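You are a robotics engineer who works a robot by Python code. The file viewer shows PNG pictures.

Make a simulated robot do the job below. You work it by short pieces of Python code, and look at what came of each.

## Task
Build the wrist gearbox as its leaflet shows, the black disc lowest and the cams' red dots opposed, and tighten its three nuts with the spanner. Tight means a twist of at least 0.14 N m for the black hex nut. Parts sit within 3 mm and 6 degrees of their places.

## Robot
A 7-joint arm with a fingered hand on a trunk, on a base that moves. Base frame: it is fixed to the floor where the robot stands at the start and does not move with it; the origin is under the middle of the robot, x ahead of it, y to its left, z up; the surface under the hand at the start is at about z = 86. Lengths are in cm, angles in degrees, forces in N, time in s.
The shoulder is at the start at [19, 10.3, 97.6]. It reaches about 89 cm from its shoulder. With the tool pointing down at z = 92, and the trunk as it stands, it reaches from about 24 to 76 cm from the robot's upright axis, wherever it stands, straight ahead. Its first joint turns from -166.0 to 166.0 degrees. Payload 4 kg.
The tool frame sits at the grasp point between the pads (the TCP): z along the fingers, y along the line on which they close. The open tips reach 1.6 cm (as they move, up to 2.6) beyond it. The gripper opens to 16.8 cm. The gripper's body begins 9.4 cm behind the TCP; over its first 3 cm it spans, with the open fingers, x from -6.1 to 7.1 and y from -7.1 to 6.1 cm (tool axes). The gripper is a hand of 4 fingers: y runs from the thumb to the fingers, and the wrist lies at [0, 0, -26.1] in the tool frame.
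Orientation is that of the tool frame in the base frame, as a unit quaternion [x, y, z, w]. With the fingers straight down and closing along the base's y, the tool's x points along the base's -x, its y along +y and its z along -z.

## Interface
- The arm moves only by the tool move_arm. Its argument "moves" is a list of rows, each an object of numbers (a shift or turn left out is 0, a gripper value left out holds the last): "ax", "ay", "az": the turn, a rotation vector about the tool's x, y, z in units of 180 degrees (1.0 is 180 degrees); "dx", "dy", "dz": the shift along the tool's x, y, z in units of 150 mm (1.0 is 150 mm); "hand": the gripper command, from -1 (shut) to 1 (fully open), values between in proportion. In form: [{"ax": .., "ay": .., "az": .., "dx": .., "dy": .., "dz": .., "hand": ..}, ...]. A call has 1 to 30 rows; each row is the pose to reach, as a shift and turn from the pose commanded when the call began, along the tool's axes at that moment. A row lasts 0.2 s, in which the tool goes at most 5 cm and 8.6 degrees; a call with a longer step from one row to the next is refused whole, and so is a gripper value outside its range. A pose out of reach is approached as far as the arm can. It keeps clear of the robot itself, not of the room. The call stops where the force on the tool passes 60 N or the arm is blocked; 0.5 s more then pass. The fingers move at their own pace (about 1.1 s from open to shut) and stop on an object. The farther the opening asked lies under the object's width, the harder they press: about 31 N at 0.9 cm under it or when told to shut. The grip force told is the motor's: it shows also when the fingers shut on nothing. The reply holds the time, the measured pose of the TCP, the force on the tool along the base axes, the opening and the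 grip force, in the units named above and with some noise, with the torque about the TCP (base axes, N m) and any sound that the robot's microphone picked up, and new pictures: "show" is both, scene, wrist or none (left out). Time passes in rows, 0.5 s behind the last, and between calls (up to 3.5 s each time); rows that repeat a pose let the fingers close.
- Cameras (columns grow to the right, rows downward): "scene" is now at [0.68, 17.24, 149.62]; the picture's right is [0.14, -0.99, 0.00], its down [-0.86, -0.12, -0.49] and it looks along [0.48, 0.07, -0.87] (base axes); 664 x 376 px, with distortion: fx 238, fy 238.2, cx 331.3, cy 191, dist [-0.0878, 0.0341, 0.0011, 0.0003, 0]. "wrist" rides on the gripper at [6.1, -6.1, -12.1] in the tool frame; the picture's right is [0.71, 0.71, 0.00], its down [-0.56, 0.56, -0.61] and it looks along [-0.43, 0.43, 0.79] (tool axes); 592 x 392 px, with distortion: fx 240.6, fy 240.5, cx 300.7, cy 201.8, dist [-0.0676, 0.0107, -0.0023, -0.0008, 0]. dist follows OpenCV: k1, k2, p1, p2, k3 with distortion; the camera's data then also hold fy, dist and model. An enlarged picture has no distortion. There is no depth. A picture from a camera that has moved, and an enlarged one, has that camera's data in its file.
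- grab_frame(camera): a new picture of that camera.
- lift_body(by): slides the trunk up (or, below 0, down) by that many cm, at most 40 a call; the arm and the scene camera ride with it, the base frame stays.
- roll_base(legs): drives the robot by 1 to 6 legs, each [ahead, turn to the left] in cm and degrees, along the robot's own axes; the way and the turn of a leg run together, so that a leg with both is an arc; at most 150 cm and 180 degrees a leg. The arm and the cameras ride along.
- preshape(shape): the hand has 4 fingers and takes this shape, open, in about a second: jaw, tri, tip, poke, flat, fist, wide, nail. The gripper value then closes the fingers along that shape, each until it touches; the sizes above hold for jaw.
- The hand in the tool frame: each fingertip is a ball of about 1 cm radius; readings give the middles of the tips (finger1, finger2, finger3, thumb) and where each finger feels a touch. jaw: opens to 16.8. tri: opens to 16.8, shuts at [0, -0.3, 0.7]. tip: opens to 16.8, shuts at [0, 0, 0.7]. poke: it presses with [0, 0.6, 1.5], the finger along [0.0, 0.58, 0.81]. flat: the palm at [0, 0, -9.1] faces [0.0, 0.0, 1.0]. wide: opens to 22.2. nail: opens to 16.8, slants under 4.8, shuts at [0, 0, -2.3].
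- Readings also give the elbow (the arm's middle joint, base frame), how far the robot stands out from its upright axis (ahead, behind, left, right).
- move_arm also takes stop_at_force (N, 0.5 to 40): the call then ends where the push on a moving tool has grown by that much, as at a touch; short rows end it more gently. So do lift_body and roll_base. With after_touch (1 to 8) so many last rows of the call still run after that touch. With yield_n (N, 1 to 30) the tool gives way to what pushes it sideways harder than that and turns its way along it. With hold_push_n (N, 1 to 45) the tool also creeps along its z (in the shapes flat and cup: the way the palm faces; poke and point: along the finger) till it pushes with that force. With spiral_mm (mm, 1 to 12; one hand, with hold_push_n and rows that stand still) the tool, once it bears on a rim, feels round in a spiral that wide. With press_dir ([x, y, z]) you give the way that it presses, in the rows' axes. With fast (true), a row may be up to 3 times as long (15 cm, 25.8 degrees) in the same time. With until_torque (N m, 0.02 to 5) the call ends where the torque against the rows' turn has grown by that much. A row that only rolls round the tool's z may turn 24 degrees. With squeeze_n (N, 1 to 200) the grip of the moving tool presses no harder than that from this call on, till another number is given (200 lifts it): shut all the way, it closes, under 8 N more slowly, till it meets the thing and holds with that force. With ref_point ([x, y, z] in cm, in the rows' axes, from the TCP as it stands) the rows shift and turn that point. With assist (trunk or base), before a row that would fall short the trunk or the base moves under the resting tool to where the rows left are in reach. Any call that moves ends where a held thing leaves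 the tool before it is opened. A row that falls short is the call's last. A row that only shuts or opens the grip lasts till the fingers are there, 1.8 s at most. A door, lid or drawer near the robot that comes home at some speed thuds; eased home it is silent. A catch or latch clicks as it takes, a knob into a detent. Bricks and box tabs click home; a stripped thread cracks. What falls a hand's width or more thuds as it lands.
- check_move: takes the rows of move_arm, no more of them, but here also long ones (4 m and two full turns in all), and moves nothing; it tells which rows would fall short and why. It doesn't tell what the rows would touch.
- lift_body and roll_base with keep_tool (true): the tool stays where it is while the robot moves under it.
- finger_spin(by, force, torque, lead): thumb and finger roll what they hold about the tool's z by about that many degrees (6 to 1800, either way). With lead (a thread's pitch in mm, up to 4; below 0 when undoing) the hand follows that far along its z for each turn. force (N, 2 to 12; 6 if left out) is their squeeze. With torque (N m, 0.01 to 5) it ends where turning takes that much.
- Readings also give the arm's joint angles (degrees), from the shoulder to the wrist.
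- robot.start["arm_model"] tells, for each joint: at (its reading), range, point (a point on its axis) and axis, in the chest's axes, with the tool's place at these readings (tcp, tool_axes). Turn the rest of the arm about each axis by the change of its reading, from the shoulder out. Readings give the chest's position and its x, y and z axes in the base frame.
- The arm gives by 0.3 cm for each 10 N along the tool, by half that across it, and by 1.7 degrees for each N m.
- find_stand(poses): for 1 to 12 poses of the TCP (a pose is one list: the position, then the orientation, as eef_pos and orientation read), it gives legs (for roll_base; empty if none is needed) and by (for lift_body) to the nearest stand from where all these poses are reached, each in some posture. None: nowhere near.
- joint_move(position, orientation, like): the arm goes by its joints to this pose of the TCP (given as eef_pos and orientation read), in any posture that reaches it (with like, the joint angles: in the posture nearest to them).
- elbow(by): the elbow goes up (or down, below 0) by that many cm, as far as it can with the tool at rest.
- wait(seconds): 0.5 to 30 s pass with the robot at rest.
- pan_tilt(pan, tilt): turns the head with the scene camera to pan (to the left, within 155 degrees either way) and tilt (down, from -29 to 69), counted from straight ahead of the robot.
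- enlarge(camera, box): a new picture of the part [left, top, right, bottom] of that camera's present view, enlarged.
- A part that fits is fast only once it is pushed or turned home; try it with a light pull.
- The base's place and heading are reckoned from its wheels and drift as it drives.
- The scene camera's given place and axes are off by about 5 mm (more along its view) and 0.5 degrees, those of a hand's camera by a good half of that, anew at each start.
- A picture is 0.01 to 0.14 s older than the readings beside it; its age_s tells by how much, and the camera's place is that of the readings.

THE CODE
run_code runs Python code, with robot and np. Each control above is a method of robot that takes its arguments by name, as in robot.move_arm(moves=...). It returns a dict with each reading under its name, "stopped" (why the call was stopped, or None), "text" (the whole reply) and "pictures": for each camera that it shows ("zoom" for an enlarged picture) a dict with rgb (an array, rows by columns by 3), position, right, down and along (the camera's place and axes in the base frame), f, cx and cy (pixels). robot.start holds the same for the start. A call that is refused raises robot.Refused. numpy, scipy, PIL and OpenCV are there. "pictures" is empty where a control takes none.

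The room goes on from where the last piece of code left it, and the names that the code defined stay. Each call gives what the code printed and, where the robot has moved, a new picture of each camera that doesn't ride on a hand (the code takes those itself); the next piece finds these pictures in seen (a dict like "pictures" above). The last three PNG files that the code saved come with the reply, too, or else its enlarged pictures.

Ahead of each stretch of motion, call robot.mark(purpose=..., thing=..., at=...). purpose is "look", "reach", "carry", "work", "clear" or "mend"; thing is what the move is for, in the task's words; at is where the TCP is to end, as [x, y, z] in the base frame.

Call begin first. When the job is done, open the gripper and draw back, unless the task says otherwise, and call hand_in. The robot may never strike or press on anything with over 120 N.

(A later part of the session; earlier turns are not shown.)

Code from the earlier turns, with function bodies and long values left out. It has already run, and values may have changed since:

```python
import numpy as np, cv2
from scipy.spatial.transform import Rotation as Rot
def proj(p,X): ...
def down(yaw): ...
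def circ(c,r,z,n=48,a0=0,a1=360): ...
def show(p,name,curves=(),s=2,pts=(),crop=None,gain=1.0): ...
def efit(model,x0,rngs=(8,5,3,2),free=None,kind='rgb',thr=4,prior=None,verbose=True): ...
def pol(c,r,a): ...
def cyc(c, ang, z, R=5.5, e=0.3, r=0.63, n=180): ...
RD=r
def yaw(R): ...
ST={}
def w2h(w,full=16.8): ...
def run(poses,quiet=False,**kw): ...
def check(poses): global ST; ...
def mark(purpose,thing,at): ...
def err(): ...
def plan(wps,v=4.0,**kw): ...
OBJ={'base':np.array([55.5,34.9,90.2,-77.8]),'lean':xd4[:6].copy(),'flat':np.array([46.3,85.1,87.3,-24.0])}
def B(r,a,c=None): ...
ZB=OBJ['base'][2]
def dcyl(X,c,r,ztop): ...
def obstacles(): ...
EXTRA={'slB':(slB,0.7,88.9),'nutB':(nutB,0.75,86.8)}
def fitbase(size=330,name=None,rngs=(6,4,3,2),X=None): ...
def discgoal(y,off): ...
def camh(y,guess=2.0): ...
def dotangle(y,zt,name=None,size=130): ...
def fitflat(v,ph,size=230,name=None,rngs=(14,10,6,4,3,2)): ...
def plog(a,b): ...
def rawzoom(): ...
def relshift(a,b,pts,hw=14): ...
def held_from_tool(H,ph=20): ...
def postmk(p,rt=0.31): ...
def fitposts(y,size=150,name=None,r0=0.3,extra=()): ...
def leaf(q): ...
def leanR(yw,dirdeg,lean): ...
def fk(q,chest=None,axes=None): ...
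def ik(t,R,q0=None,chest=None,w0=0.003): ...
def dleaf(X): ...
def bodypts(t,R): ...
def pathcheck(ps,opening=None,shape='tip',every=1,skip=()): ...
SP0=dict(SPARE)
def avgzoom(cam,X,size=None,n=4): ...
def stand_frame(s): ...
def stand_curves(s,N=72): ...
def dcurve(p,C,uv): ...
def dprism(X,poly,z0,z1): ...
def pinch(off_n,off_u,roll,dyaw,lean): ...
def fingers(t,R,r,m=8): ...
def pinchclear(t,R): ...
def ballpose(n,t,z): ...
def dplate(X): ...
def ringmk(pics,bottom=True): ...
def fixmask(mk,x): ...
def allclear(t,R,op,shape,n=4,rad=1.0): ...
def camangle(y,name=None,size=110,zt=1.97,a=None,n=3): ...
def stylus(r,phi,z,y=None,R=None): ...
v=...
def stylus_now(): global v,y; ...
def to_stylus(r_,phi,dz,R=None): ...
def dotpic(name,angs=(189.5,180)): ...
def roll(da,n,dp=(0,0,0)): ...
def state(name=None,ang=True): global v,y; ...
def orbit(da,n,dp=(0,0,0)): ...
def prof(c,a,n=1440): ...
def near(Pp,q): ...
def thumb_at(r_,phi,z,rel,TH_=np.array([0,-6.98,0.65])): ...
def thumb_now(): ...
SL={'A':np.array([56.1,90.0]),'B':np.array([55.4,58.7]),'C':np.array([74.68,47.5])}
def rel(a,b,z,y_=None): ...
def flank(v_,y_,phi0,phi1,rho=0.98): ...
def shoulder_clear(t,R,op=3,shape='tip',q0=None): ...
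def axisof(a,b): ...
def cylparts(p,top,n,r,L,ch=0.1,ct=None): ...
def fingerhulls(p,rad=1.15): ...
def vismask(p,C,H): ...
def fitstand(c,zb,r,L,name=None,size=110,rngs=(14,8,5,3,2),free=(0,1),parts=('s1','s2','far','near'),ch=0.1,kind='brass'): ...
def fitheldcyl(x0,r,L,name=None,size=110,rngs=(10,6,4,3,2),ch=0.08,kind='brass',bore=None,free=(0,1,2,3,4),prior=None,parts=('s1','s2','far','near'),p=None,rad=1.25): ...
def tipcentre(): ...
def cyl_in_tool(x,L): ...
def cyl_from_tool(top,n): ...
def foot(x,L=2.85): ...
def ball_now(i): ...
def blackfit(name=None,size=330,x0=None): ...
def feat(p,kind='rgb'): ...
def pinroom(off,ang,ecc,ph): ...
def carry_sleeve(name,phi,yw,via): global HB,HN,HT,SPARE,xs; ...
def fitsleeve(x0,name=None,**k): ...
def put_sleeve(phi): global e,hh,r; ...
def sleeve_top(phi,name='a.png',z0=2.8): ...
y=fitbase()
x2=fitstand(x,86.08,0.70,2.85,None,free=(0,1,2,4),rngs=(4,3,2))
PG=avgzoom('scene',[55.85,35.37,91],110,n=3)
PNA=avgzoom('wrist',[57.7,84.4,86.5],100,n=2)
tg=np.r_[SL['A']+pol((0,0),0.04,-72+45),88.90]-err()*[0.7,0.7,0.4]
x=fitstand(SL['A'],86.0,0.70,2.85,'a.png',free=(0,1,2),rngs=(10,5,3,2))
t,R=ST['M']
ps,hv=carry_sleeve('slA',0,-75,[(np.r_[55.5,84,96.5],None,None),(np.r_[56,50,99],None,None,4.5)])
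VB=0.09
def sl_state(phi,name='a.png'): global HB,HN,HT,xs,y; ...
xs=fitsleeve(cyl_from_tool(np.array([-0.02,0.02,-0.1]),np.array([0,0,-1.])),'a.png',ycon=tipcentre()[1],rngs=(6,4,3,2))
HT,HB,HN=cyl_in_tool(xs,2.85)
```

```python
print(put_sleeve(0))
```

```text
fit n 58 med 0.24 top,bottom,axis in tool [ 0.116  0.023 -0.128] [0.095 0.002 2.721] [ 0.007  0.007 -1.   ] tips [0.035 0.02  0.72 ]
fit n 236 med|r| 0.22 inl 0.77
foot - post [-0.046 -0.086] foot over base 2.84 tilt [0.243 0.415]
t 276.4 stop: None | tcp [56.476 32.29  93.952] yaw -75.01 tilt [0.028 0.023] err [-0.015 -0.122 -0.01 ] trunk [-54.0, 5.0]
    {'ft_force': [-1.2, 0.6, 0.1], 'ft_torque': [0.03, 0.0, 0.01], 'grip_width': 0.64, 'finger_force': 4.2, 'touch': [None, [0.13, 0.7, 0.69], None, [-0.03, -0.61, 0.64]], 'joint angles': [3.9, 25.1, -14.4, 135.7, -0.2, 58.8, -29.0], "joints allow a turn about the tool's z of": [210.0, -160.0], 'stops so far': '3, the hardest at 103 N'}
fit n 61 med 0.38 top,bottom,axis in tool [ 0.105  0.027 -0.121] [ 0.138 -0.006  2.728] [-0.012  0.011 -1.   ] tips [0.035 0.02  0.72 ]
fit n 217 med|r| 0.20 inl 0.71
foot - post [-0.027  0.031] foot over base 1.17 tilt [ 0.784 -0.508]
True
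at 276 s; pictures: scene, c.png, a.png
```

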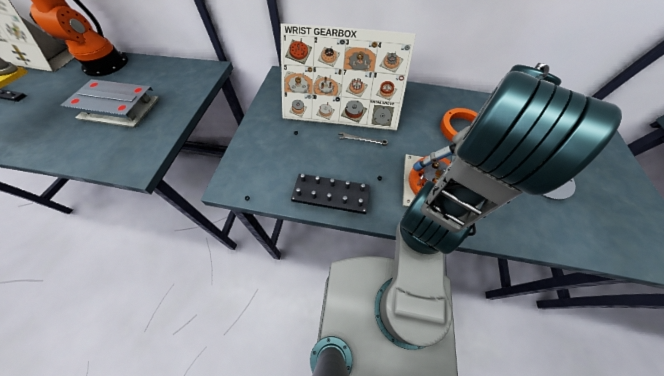

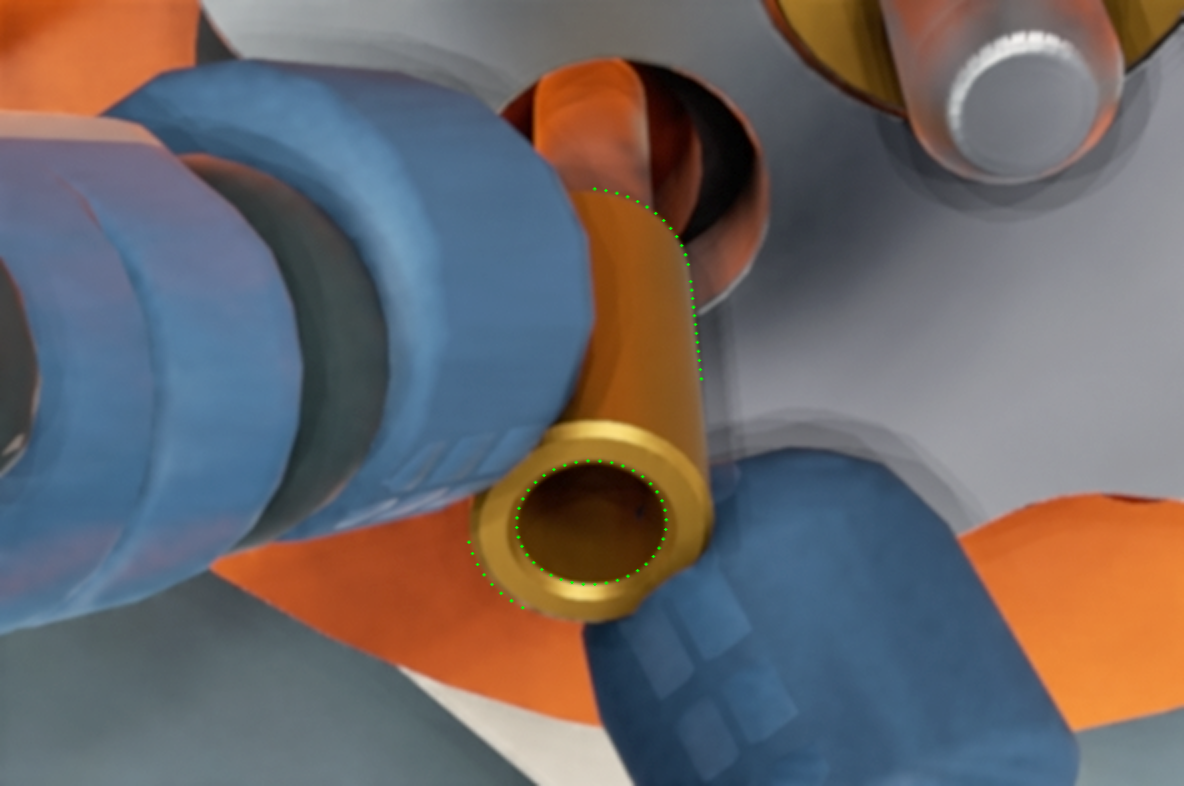

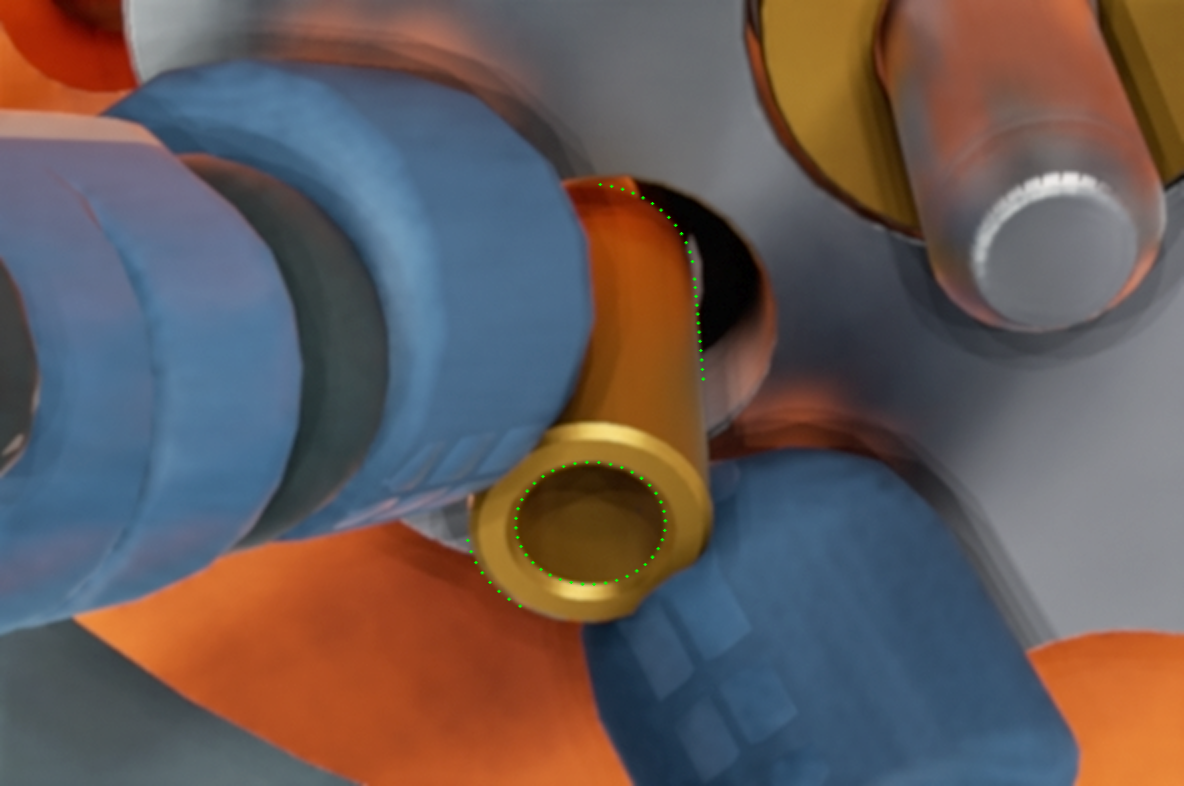

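```python
p0=ST['CP'].copy(); R=ST['CR']
mark('clear','brass sleeve',p0+[0,0,3.6])
r=run([(p0+[0,0,0.1],R,w2h(2.8)),(p0+[0,0,0.3],R,w2h(2.8)),(p0+[0,0,1.2],R,None),(p0+[0,0,2.6],R,None),(p0+[0,0,3.8],R,None)],squeeze_n=200)
y=fitbase(); OBJ['base']=y.copy(); sleeve_top(0); EXTRA['sl0']=(B(3.1,0),0.7,y[2]+2.85)
state(None); xb=blackfit()
PR=avgzoom('scene',[39.8,63.3,88],130,n=4)
def rackpos(x): 
    u=pol((0,0),1,x[2]); w=pol((0,0),1,x[2]+90)
    return np.array([x[:2]+(i-2)*x[3]*u+(j-0.5)*x[4]*w for j in (0,1) for i in range(5)])
def rackmk(x):
    out=[]
    for c in rackpos(x):
        out.append((PR,circ(c,x[6],x[5],24),True)); cp=cylparts(PR,np.r_[c,x[5]],np.array([0,0,1.]),0.6,x[5]-x[7],0.0)
        out+=[(PR,cp['s1'][::2],False),(PR,cp['s2'][::2],False),(PR,cp['near'][::2],False)]
    return out
RK=efit(rackmk,[39.85,63.35,-77.9,4.5,5.0,90.1,0.45,87.4],free=(0,1,2,3,4,5,6),rngs=(8,5,3,2),thr=2); print(RK); print(rackpos(RK)); show(PR,'c.png',[m[1] for m in rackmk(RK)],gain=1.3)
```

```text
t 278.5 stop: None | tcp [56.514 32.321 97.662] yaw -74.83 tilt [0.098 0.01 ] err [ 0.024 -0.091 -0.099] trunk [-54.0, 5.0]
    {'ft_force': [-0.4, 0.3, -0.1], 'ft_torque': [0.02, -0.03, 0.0], 'grip_width': 2.79, 'finger_force': 0.0, 'joint angles': [3.9, 25.0, -17.7, 130.6, -0.3, 67.1, -28.8], "joints allow a turn about the tool's z of": [210.0, -160.0], 'stops so far': '3, the hardest at 103 N'}
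fit n 248 med|r| 0.19 inl 0.80
sleeve top over base 2.76
base [ 55.945  35.366  90.009 -77.776] disc [ 55.819  35.619  91.996 -77.765] | off goal [-0.073  0.009] |e| 0.073 ang 0.01 h 1.987
tcp rel (phi0,phi90) 3.10 -0.09 z 7.65 yaw rel -87.1 | disc off (phi0,phi90) -0.024 -0.069
dot vs cam centre 3.4 deg (r 0.972) | vs axis 3.4 deg (r 1.246) | cam centre off [-0.022  0.019] rdot 0.32 59 32
fit n 62 med|r| 0.38 inl 0.77
black off (phi0,phi90) -0.117 0.000 ang -1.50 62
fit n 553 med|r| 0.29 inl 0.77
[ 40.15   63.735 -78.052   4.522   5.057  89.254  -0.     87.4  ]
[[35.804 72.06 ]
 [36.74  67.636]
 [37.677 63.211]
 [38.613 58.787]
 [39.549 54.363]
 [40.752 73.107]
 [41.688 68.683]
 [42.624 64.258]
 [43.56  59.834]
 [44.497 55.41 ]]
at 279 s; pictures: scene, a.png, b.png, c.png
```

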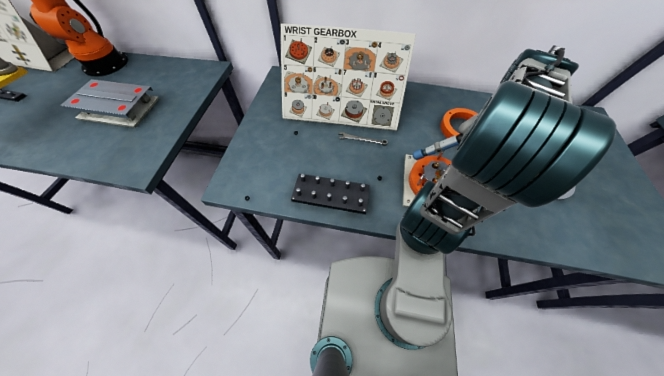

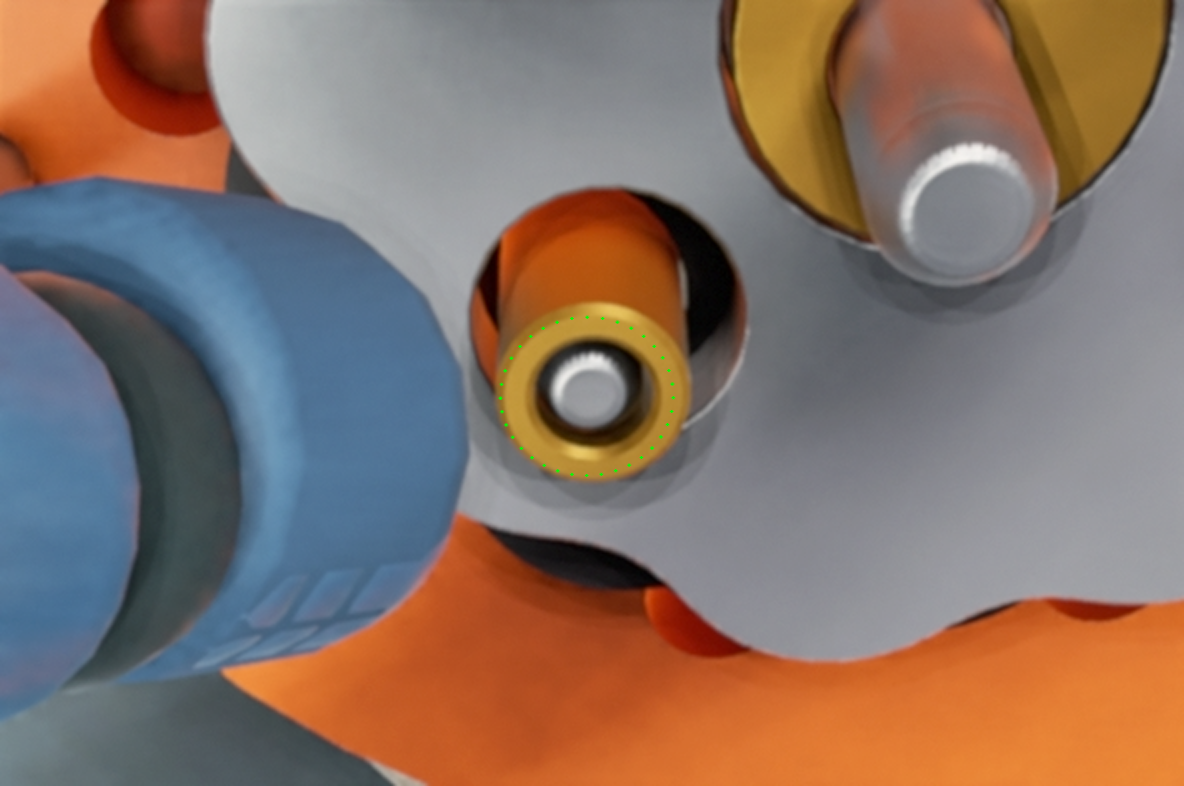

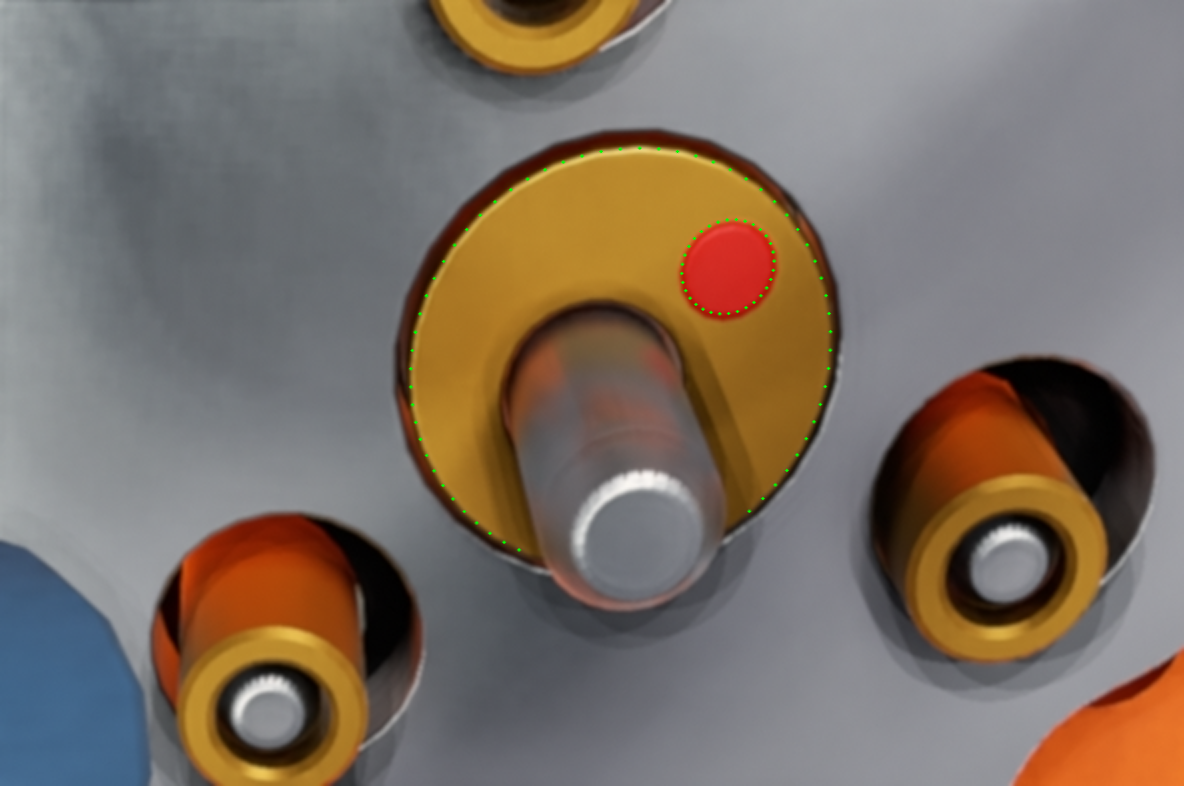

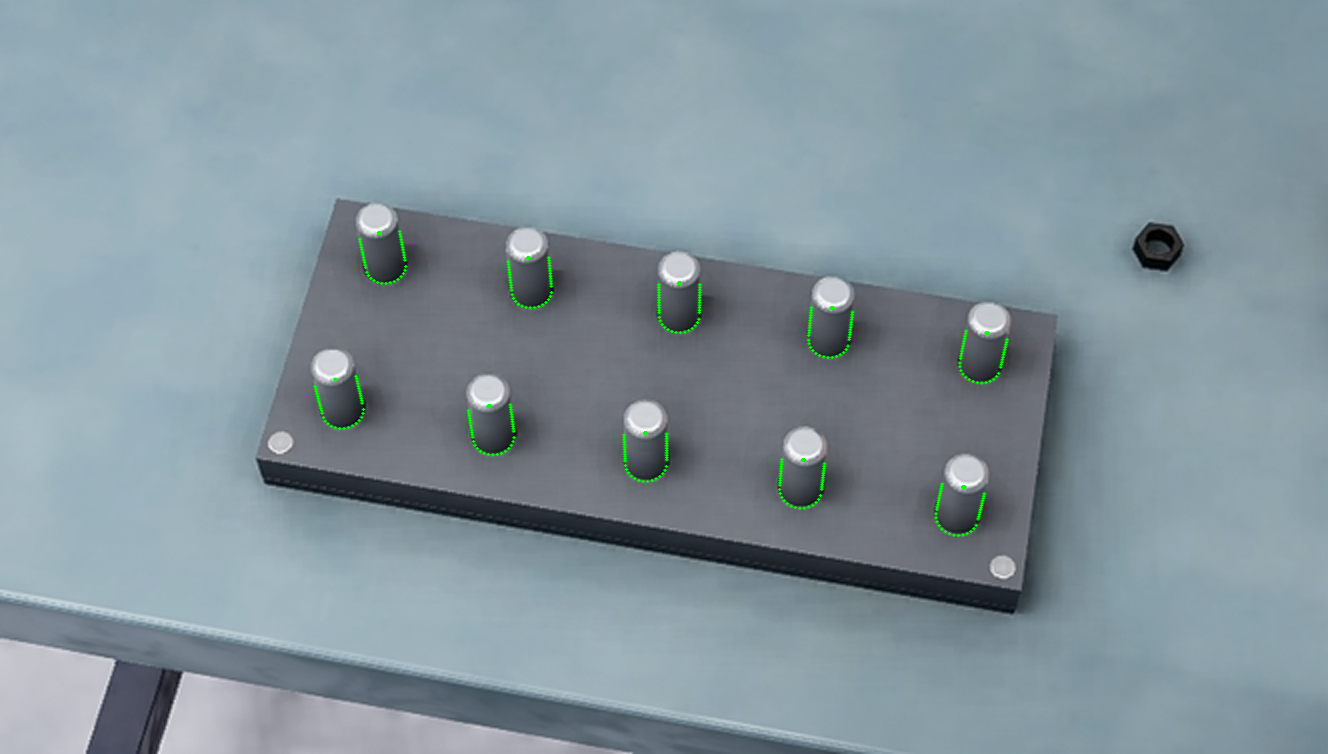

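```python
def rackmk(x):
    out=[]
    for c in rackpos(x):
        cp=cylparts(PR,np.r_[c,x[5]],np.array([0,0,1.]),0.6,x[5]-x[7]+0.15,0.15)
        out+=[(PR,cp['s1'][::2],False),(PR,cp['s2'][::2],False),(PR,cp['near'][::2],False),(PR,cp['far'][::2],False)]
    return out
RK=efit(rackmk,[40.15,63.73,-78.05,4.5,5.0,90.1,0.45,87.5],free=(0,1,2,5,7),rngs=(5,3,2),thr=2); print(RK); PINS=rackpos(RK); print(PINS); show(PR,'c.png',[m[1] for m in rackmk(RK)],gain=1.3)
```

```text
fit n 426 med|r| 0.33 inl 0.67
[ 39.99   63.666 -77.941   4.5     5.     90.348   0.45   87.726]
[[35.665 71.945]
 [36.605 67.545]
 [37.546 63.144]
 [38.486 58.743]
 [39.426 54.343]
 [40.555 72.99 ]
 [41.495 68.589]
 [42.435 64.189]
 [43.375 59.788]
 [44.315 55.387]]
at 279 s; pictures: c.png
```

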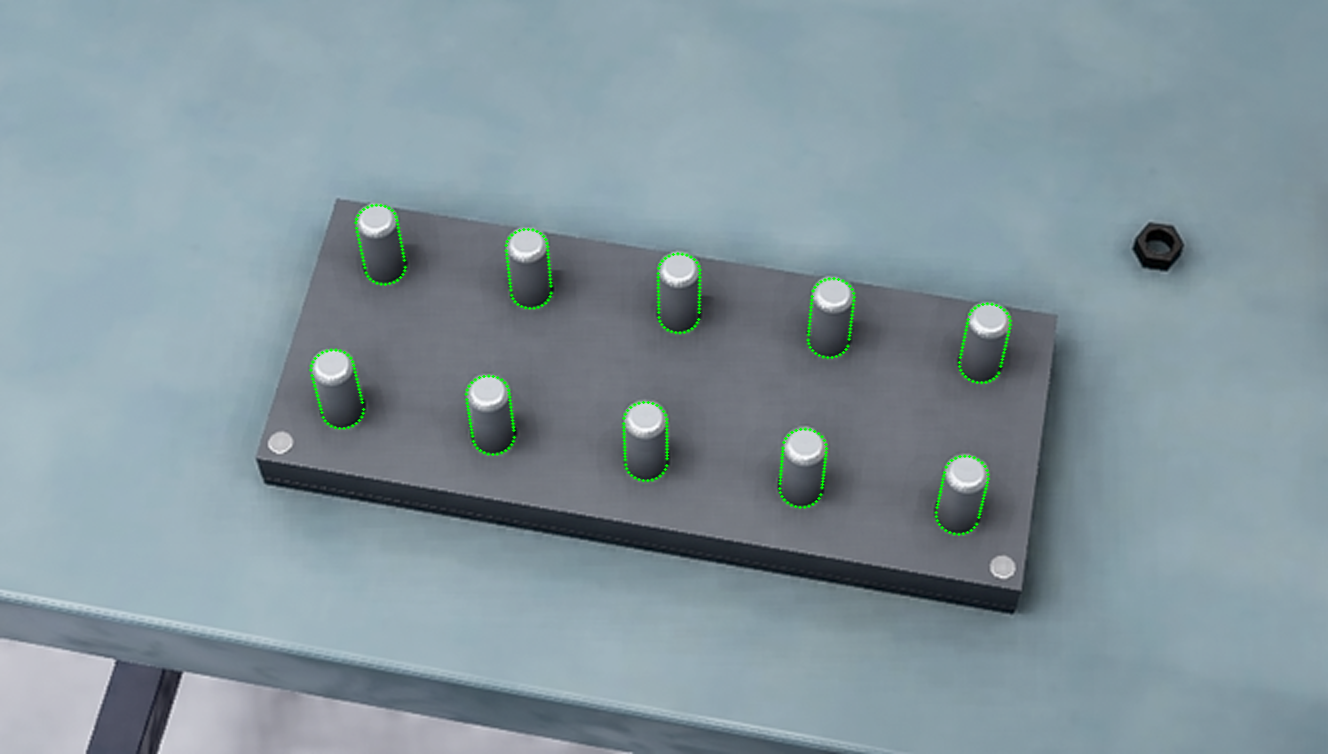

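```python
def pinchpts(t,R):
    out=[]
    for rt,kn in ((1.3,5.2),(2.0,5.7)):
        for s in (1,-1):
            for f in np.linspace(0,1,12): out.append([0,s*(rt+f*(kn-rt)),0.7+f*(-3.9-0.7)])
    n=len(out)
    for (r0,z0) in ((10.4,0.2),(11.5,-0.5),(12.4,-1.25)):
        for s in (1,-1):
            for f in np.linspace(0,1,8): out.append([s*(r0+f*(8.5-r0)),0,z0+f*(-6.2-z0)])
    return t+R.apply(out),n
def pclear(t,R,O):
    X,n=pinchpts(t,R); d={k:float(dcyl(X,*o).min()-1.05) for k,o in O.items()}; k=min(d,key=d.get); return round(d[k],2),k
def gearobs(placed):
    O={k:o for k,o in obstacles().items() if k.startswith(('stud','shaft','sl'))}
    for j in placed: O['pin%d'%j]=(B(5.5,36*j),0.6,ZB+2.85)
    return O
SPARE=SP0
for k in range(10):
    t=np.r_[B(5.5,36*k),ZB+3.8]; O=gearobs([j for j in range(10) if j!=k]); O0=gearobs([])
    print('hole',k,' '.join('%d:%.1f/%.1f/%.0f'%(yw,pclear(t,down(yw),O)[0],pclear(t,down(yw),O0)[0],shoulder_clear(t,down(yw),2)[0]) for yw in range(-150,45,15)))
for i in range(10):
    t=np.r_[PINS[i],90.5]; O={'p%d'%j:(PINS[j],0.6,90.3) for j in range(10) if j!=i}; O['nutB']=EXTRA['nutB']
    print('pin',i,' '.join('%d:%.1f/%.0f'%(yw,pclear(t,down(yw),O)[0],shoulder_clear(t,down(yw),2)[0]) for yw in range(-120,15,10)))
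```

```text
hole 0 -150:-0.8/-0.8/20 -135:-0.4/-0.4/20 -120:0.1/0.1/19 -105:-0.2/0.4/19 -90:-0.2/0.0/17 -75:-0.9/-0.9/16 -60:-1.1/-1.1/15 -45:-0.1/-0.1/14 -30:-0.1/-0.1/12 -15:-0.6/-0.6/11 0:-0.8/-0.8/11 15:-0.8/-0.8/12 30:-0.8/-0.8/15
hole 1 -150:0.8/0.8/22 -135:0.4/0.4/23 -120:0.0/0.0/22 -105:-0.2/-0.2/22 -90:-0.2/-0.2/20 -75:-0.1/0.2/19 -60:-0.3/0.6/18 -45:-1.1/-1.1/18 -30:-0.2/0.3/15 -15:-0.2/0.8/14 0:0.1/1.8/14 15:0.6/1.4/15 30:0.8/0.8/17
hole 2 -150:-0.0/0.2/22 -135:-0.5/-0.5/24 -120:0.4/0.4/23 -105:0.5/0.5/23 -90:0.4/0.4/22 -75:0.1/0.1/20 -60:-0.4/-0.4/19 -45:-1.1/-1.1/19 -30:-1.1/-1.1/17 -15:-0.5/-0.5/15 0:-0.1/0.1/15 15:-0.3/0.6/15 30:-0.0/0.2/17
hole 3 -150:-0.3/-0.1/20 -135:-0.7/-0.7/23 -120:-1.4/-1.4/23 -105:-0.8/-0.8/22 -90:-0.7/-0.7/22 -75:-0.8/-0.8/20 -60:-0.7/-0.7/19 -45:-0.3/-0.3/18 -30:0.2/0.2/17 -15:-1.2/-1.2/15 0:-0.1/0.8/14 15:-0.3/0.4/14 30:-0.3/-0.1/16
hole 4 -150:-0.1/-0.1/18 -135:-0.3/0.4/20 -120:-0.1/0.5/21 -105:-0.2/-0.2/20 -90:-0.2/1.2/20 -75:0.1/1.1/18 -60:0.5/0.8/17 -45:0.3/0.3/16 -30:-0.2/-0.2/16 -15:-0.6/-0.6/13 0:-0.7/-0.7/12 15:-0.5/-0.5/12 30:-0.1/-0.1/13
hole 5 -150:0.8/0.8/15 -135:0.6/0.7/18 -120:0.1/0.4/18 -105:-0.4/-0.4/17 -90:-1.1/-1.1/16 -75:-0.5/-0.5/15 -60:-0.3/0.3/14 -45:-0.1/1.1/13 -30:-0.2/-0.2/13 -15:0.4/0.4/10 0:0.6/0.6/9 15:0.4/0.4/9 30:0.8/0.8/10
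hole 6 -150:-1.2/-1.2/14 -135:-0.8/-0.8/16 -120:-0.4/-0.4/15 -105:-0.0/-0.0/14 -90:0.3/0.3/14 -75:-0.5/-0.5/12 -60:-0.3/0.7/10 -45:-0.3/0.4/10 -30:-0.2/0.0/10 -15:-0.6/-0.6/7 0:-0.7/-0.7/6 15:-1.1/-1.1/6 30:-1.2/-1.2/7
hole 7 -150:-0.0/0.5/14 -135:0.2/0.2/14 -120:-0.2/-0.2/13 -105:-0.7/-0.7/12 -90:-0.8/-0.8/11 -75:-0.8/-0.8/10 -60:-0.7/-0.7/9 -45:-0.3/-0.3/9 -30:-0.2/0.1/7 -15:-0.3/-0.3/5 0:-0.5/-0.5/7 15:-0.3/0.5/5 30:-0.0/0.5/6
hole 8 -150:-0.4/-0.4/16 -135:-0.3/-0.0/14 -120:-0.1/0.9/14 -105:0.2/1.3/13 -90:0.3/0.3/11 -75:0.7/0.7/10 -60:0.4/0.4/9 -45:0.4/0.4/9 -30:0.2/0.2/7 -15:0.2/0.2/7 0:-0.1/0.5/5 15:-0.3/-0.3/6 30:-0.4/-0.4/8
hole 9 -150:-0.6/-0.6/18 -135:-0.3/-0.2/17 -120:-0.1/0.2/16 -105:-0.2/0.5/16 -90:-0.2/0.5/14 -75:-1.1/-1.1/12 -60:-0.2/-0.2/12 -45:-0.2/-0.2/11 -30:-0.5/-0.5/9 -15:-0.9/-0.9/7 0:-1.3/-1.3/8 15:-1.0/-1.0/9 30:-0.6/-0.6/12
pin 0 -120:1.7/13 -110:1.4/14 -100:1.0/15 -90:0.7/16 -80:-0.2/18 -70:0.3/20 -60:0.4/20 -50:-1.1/20 -40:-0.0/19 -30:1.5/19 -20:1.0/19 -10:0.6/18 0:0.3/17 10:0.1/17
pin 1 -120:1.7/11 -110:1.4/12 -100:1.0/13 -90:0.7/15 -80:-0.2/16 -70:0.3/17 -60:0.4/17 -50:-1.1/16 -40:-0.0/16 -30:1.5/16 -20:1.0/15 -10:0.6/14 0:0.3/13 10:0.1/13
pin 2 -120:0.7/9 -110:-1.1/11 -100:-0.4/13 -90:0.7/15 -80:-0.2/15 -70:0.3/13 -60:0.4/14 -50:-1.1/15 -40:-0.0/14 -30:1.5/14 -20:1.0/14 -10:0.6/14 0:0.3/12 10:0.1/12
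pin 3 -120:0.7/12 -110:-1.1/14 -100:-0.4/15 -90:0.7/15 -80:-0.2/14 -70:0.3/14 -60:0.8/14 -50:1.2/13 -40:1.7/12 -30:1.5/11 -20:1.0/11 -10:0.6/11 0:0.3/13 10:0.1/12
pin 4 -120:0.7/15 -110:-1.1/15 -100:-0.4/14 -90:0.7/14 -80:-0.2/14 -70:0.3/14 -60:0.8/12 -50:1.2/12 -40:1.7/11 -30:1.5/11 -20:1.0/11 -10:0.6/9 0:0.3/8 10:0.1/12
pin 5 -120:0.7/16 -110:-1.1/17 -100:-0.4/18 -90:0.7/20 -80:-0.2/22 -70:0.3/24 -60:0.8/23 -50:1.2/23 -40:1.7/22 -30:1.5/22 -20:1.0/22 -10:0.6/21 0:0.3/20 10:0.1/20
pin 6 -120:0.7/14 -110:-1.1/15 -100:-0.4/17 -90:0.7/18 -80:-0.2/20 -70:0.3/20 -60:0.8/20 -50:1.2/20 -40:1.7/19 -30:1.5/19 -20:1.0/18 -10:0.6/17 0:0.3/16 10:0.1/16
pin 7 -120:0.7/12 -110:-1.1/14 -100:-0.4/16 -90:0.7/17 -80:-0.2/18 -70:0.3/17 -60:0.4/17 -50:-1.1/17 -40:-0.0/16 -30:1.5/15 -20:1.0/14 -10:0.6/14 0:0.3/13 10:0.1/13
pin 8 -120:1.7/12 -110:1.4/14 -100:1.0/15 -90:0.7/16 -80:-0.2/15 -70:0.3/15 -60:0.4/14 -50:-1.1/14 -40:-0.0/13 -30:1.5/12 -20:1.0/12 -10:0.6/12 0:0.3/11 10:0.1/11
pin 9 -120:1.7/13 -110:1.4/16 -100:1.0/15 -90:0.7/14 -80:-0.2/14 -70:0.3/14 -60:0.4/13 -50:-1.1/12 -40:-0.0/12 -30:1.5/11 -20:1.0/11 -10:0.6/10 0:0.3/9 10:0.1/11
at 279 s; pictures: none, as the robot has not moved
```

```python
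def pinchpts(t,R):
    out=[]
    for rt,kn in ((1.3,5.2),(1.8,5.55)):
        for s in (1,-1):
            for f in np.linspace(0,1,14): out.append([0,s*(rt+f*(kn-rt)),0.7+f*(-3.9-0.7)])
    n=len(out)
    for (r0,z0) in ((10.4,0.2),(11.5,-0.5),(12.4,-1.25)):
        for s in (1,-1):
            for f in np.linspace(0,1,8): out.append([s*(r0+f*(8.5-r0)),0,z0+f*(-6.2-z0)])
    return t+R.apply(out),n
def pclear(t,R,O):
    X,n=pinchpts(t,R); d={k:float(dcyl(X,*o).min()-1.0) for k,o in O.items()}; k=min(d,key=d.get); return round(d[k],2),k
YW=np.arange(-180,61,5); TAB={}; SH={}
for k in range(10):
    t=np.r_[B(5.5,36*k),ZB+3.8]; SH[k]=np.array([shoulder_clear(t,down(yw),2)[0] for yw in YW])
    for a in (0,1):
        for b in (0,1):
            O=gearobs([(k-1)%10]*a+[(k+1)%10]*b+[j for j in range(10) if min((j-k)%10,(k-j)%10)>1]); TAB[k,a,b]=np.array([pclear(t,down(yw),O)[0] for yw in YW])
    s=''
    for a in (0,1):
        for b in (0,1):
            c=np.where(SH[k]>=10.5,TAB[k,a,b],-9); pk=[i for i in range(1,len(c)-1) if c[i]>=c[i-1] and c[i]>c[i+1] and c[i]>0.15]
            s+=' | prev%d next%d: '%(a,b)+','.join('%d:%.1f'%(YW[i],c[i]) for i in pk)
    print(k,s)
```

```text
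0  | prev0 next0: -105:0.3,-40:0.2 | prev0 next1: -105:0.3,-40:0.2 | prev1 next0: -40:0.2 | prev1 next1: -40:0.2
1  | prev0 next0: -170:1.6,-70:0.4,-10:0.3,10:1.6 | prev0 next1: -155:1.0,-70:0.4,25:1.0 | prev1 next0: -170:1.6,-80:0.2,-10:0.3,10:1.6 | prev1 next1: -155:1.0,-80:0.2,25:1.0
2  | prev0 next0: -155:0.4,-110:0.8,-90:0.6,25:0.4 | prev0 next1: -110:0.8,-90:0.6 | prev1 next0: -155:0.4,-110:0.8,-90:0.6,25:0.4 | prev1 next1: -110:0.8,-90:0.6
3  | prev0 next0: -25:0.4,0:0.4 | prev0 next1: -25:0.4,0:0.4 | prev1 next0: -25:0.4 | prev1 next1: -25:0.4
4  | prev0 next0: -140:0.2,-85:0.5,-65:0.9,40:0.2 | prev0 next1: -140:0.2,-55:0.7,40:0.2 | prev1 next0: -85:0.5,-65:0.9 | prev1 next1: -55:0.7
5  | prev0 next0: -150:0.9,-130:0.9,-50:0.4,-35:0.5,-15:0.5,35:0.9,50:0.9 | prev0 next1: -150:0.9,-130:0.9,-35:0.3,-15:0.5,35:0.9,50:0.9 | prev1 next0: -150:0.9,-50:0.4,-35:0.5,-15:0.5,35:0.9 | prev1 next1: -150:0.9,-35:0.3,-15:0.5,35:0.9
6  | prev0 next0: -90:0.4,-70:0.4 | prev0 next1: -90:0.4,-70:0.4 | prev1 next0: -90:0.4 | prev1 next1: -90:0.4
7  | prev0 next0: -155:0.4,-140:0.3 | prev0 next1: -140:0.3 | prev1 next0: -155:0.4,-140:0.3 | prev1 next1: -140:0.3
8  | prev0 next0: -120:0.4,-100:1.0,-85:0.5 | prev0 next1: -95:0.6,-85:0.5 | prev1 next0: -120:0.4,-100:1.0,-85:0.5 | prev1 next1: -95:0.6,-85:0.5
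9  | prev0 next0: -105:0.3,-85:0.3 | prev0 next1:  | prev1 next0: -105:0.3,-85:0.3 | prev1 next1:
at 279 s; pictures: none, as the robot has not moved
```

```python
p=avgzoom('wrist',np.r_[B(5.5,288),y[2]-0.3],130,n=4)
show(p,'a.png',[circ(B(5.5,a),0.62,y[2]-d,36) for a in (252,288,324) for d in (0,1.0)],gain=1.8); show(p,'b.png',[],gain=1.8)
```

```text
at 279 s; pictures: a.png, b.png
```

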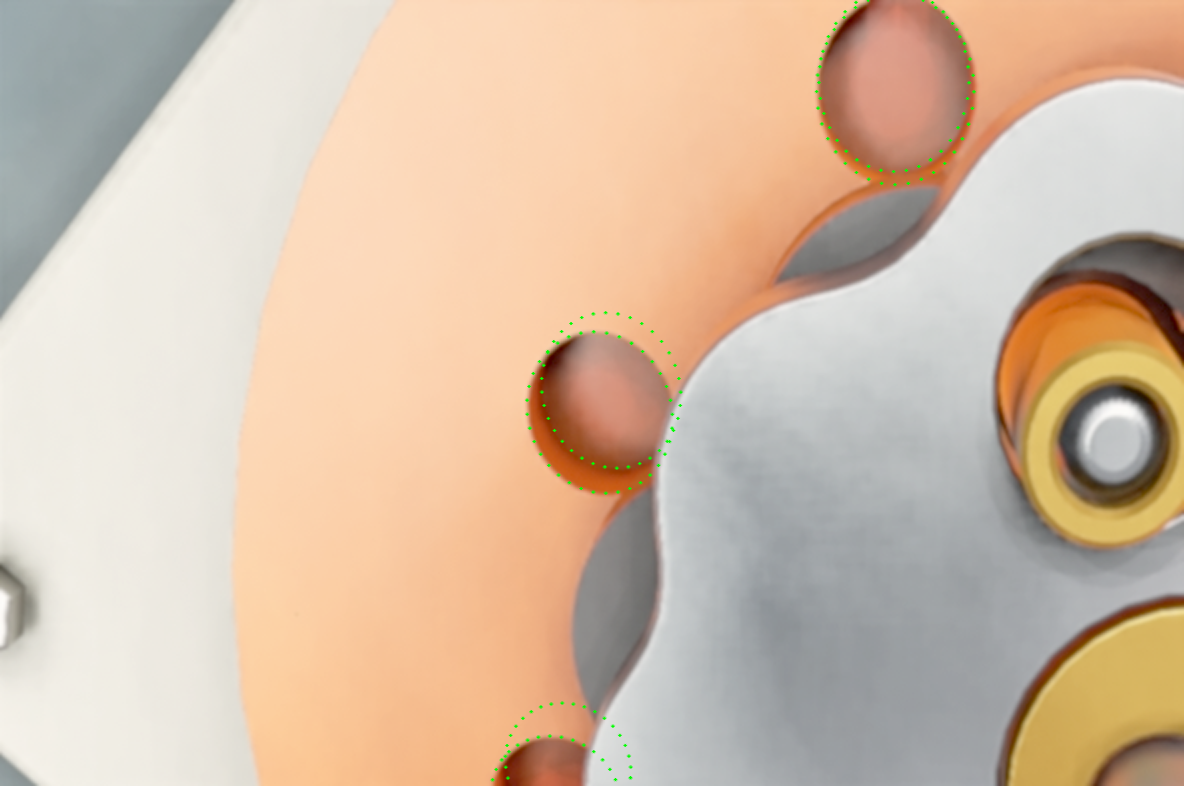

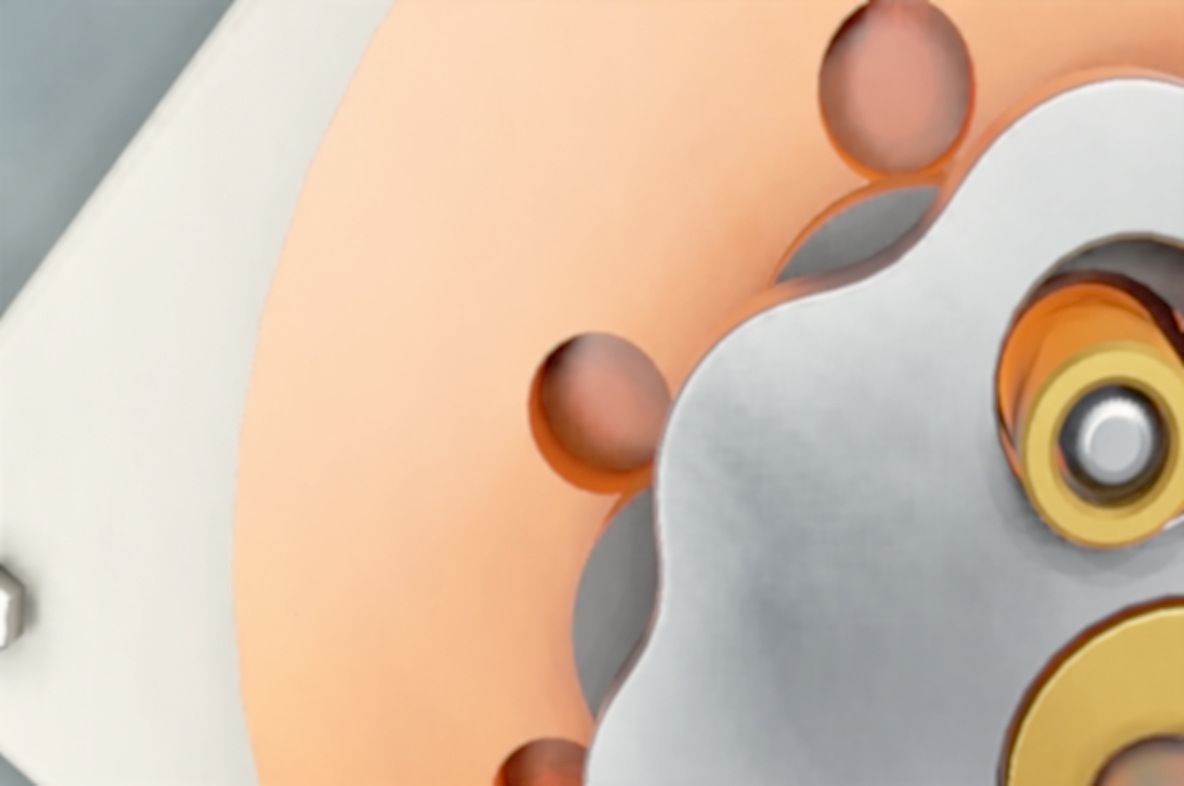

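```python
y=fitbase(); OBJ['base']=y.copy()
p=avgzoom('wrist',np.r_[B(5.3,270),y[2]+0.3],99,n=6)
Gt=proj(p,cyc(v[:2],v[3]+20,v[2],5.5,0.25,0.62,720)).astype(np.float32); Gb=proj(p,cyc(v[:2],v[3]+20,v[2]-0.98,5.5,0.25,0.62,720)).astype(np.float32)
x0=np.r_[discgoal(y,0.25)+pol((0,0),-0.047,y[3])+pol((0,0),-0.05,y[3]+90),y[3]-1.7]; C=lambda x,z=1.0:cyc(x[:2],x[2],y[2]+z,5.5,0.25,0.675,720)
m=np.array([all(cv2.pointPolygonTest(Q,(float(a),float(b)),True)<-1 for Q in [Gt,Gb]) for a,b in proj(p,C(x0))])
show(p,'a.png',[C(x0)[m][::2],C(x0,0)[m][::2]]+[circ(B(5.5,a),0.62,y[2],36) for a in (252,288)],gain=1.5); show(p,'b.png',[],gain=1.5)
```

```text
fit n 253 med|r| 0.16 inl 0.81
at 279 s; pictures: a.png, b.png
```

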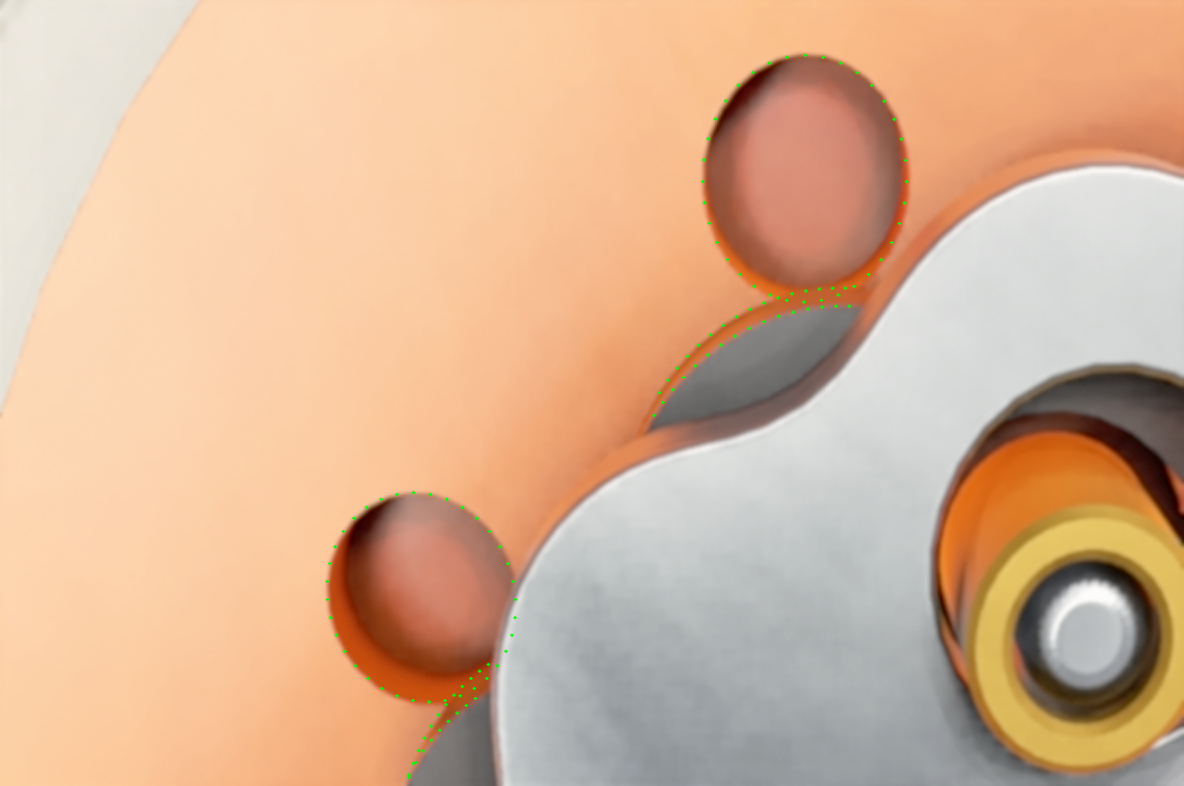

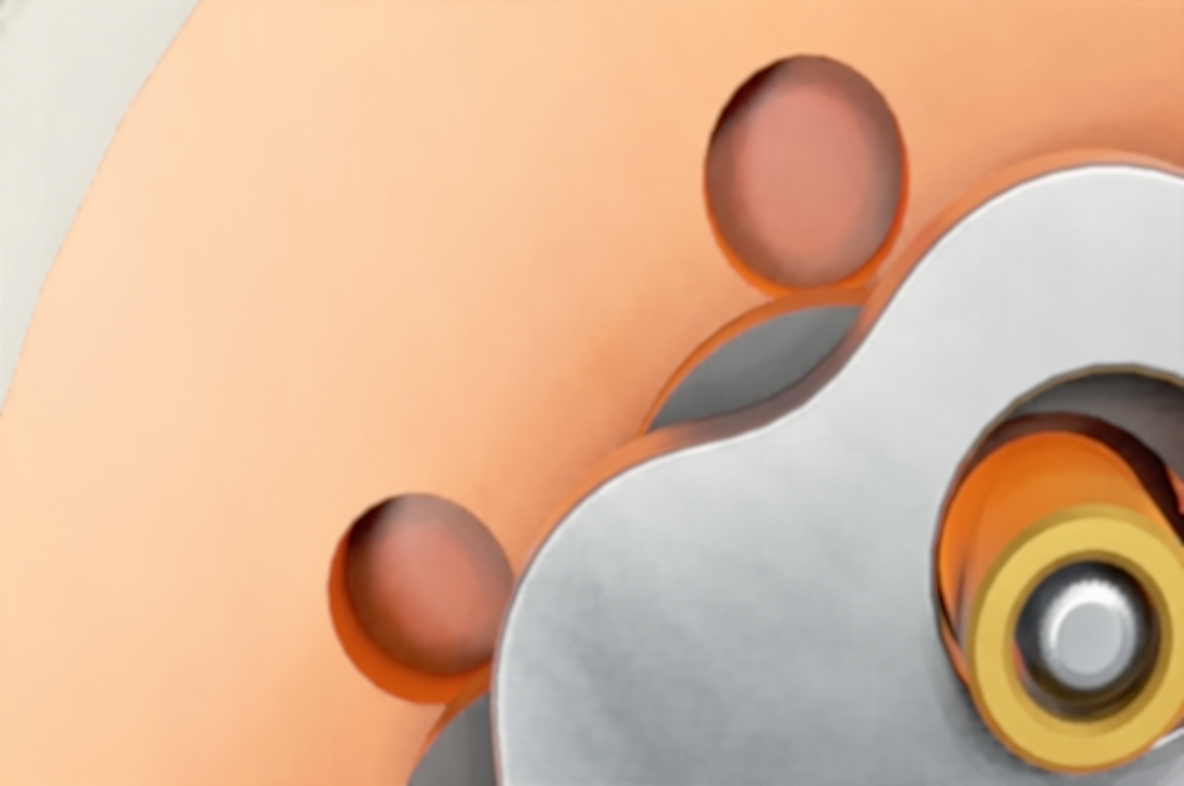

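```python
INRACK=set(range(10)); PLACED=[]; PZ=90.25
def rackobs(skip=None):
    O={'p%d'%j:(PINS[j],0.6,PZ) for j in INRACK if j!=skip}; O['nutB']=EXTRA['nutB']; return O
def pickyaw(i,want):
    t=np.r_[PINS[i],PZ+0.28]; O=rackobs(i); best=[]
    for yw in range(-150,-14,2):
        c=min(pclear(t,down(yw+d),O)[0] for d in (-1,1)); best.append((min(c,1.1)-abs(yw-want)*0.008,yw,c))
    for s,yw,c in sorted(best,reverse=True):
        sh=shoulder_clear(t,down(yw),2)[0]
        if sh>=11.5: return yw,c,sh
def pathpin(ps,held=None,skip=()):
    O=gearobs(PLACED); O.update(rackobs()); O={k:o for k,o in O.items() if k not in skip}
    w=min((pclear(p_,R_,O)+(i,) for i,(p_,R_,_) in enumerate(ps)),key=lambda a:a[0]); sh=min(shoulder_clear(p_,R_,2)[0] for p_,R_,_ in ps)
    wh=None if held is None else min((round(float(dcyl((p_+R_.apply(held))[None],*o).min()-0.6),2),k,i) for i,(p_,R_,_) in enumerate(ps) for k,o in O.items())
    print(len(ps),'rows; fingers',w,'shoulder',sh,'foot',wh); return w[0],sh,wh
def to_pin(i,want):
    yw,c,sh=pickyaw(i,want); R=down(yw); hv=np.r_[PINS[i],PZ+0.28+2.4]; p0=ST['CP'].copy(); print('pick yaw',yw,c,sh)
    wps=[] if p0[2]>97.4 else [(np.r_[p0[:2],97.9],None,None,2.5)]
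    d=hv[:2]-p0[:2]; u=d/np.linalg.norm(d); Rm_=Rot.from_rotvec((R*ST['CR'].inv()).as_rotvec()*0.75)*ST['CR']
    wps+=[(np.r_[hv[:2]-u*5,98.2],Rm_,w2h(2.4)),(hv+[0,0,1.5],R,None),(hv,R,None,2.0)]
    return plan(wps,blend=1.2,v=4.5,w=8),hv
ps,hv=to_pin(9,-62); w,sh,_=pathpin(ps); check(ps)
assert w>0.5 and sh>10.3
mark('reach','steel pin',hv)
r=run(ps)
p=avgzoom('wrist',np.r_[PINS[9],88.5],330,n=2); show(p,'a.png',[circ(c,0.45,PZ,16) for c in PINS],gain=1.2)
p2=avgzoom('wrist',np.r_[PINS[9],89],110,n=2); show(p2,'b.png',[],gain=1.2)
```

```text
pick yaw -64 0.9 13.9
10 rows; fingers (1.1, 'p9', 9) shoulder 11.8 foot None
10 rows: every row is in reach
t 281.1 stop: None | tcp [44.431 55.308 92.734] yaw -63.90 tilt [-0.052 -0.032] err [ 0.115 -0.079 -0.196] trunk [-54.0, 5.0]
    {'ft_force': [0.3, 0.1, 0.7], 'ft_torque': [-0.02, -0.03, 0.03], 'grip_width': 2.53, 'finger_force': 0.0, 'joint angles': [-39.0, 31.2, -25.0, 146.6, -0.1, 58.4, -3.3], "joints allow a turn about the tool's z of": [190.0, -70.0], 'stops so far': '3, the hardest at 103 N'}
at 281 s; pictures: scene, a.png, b.png
```

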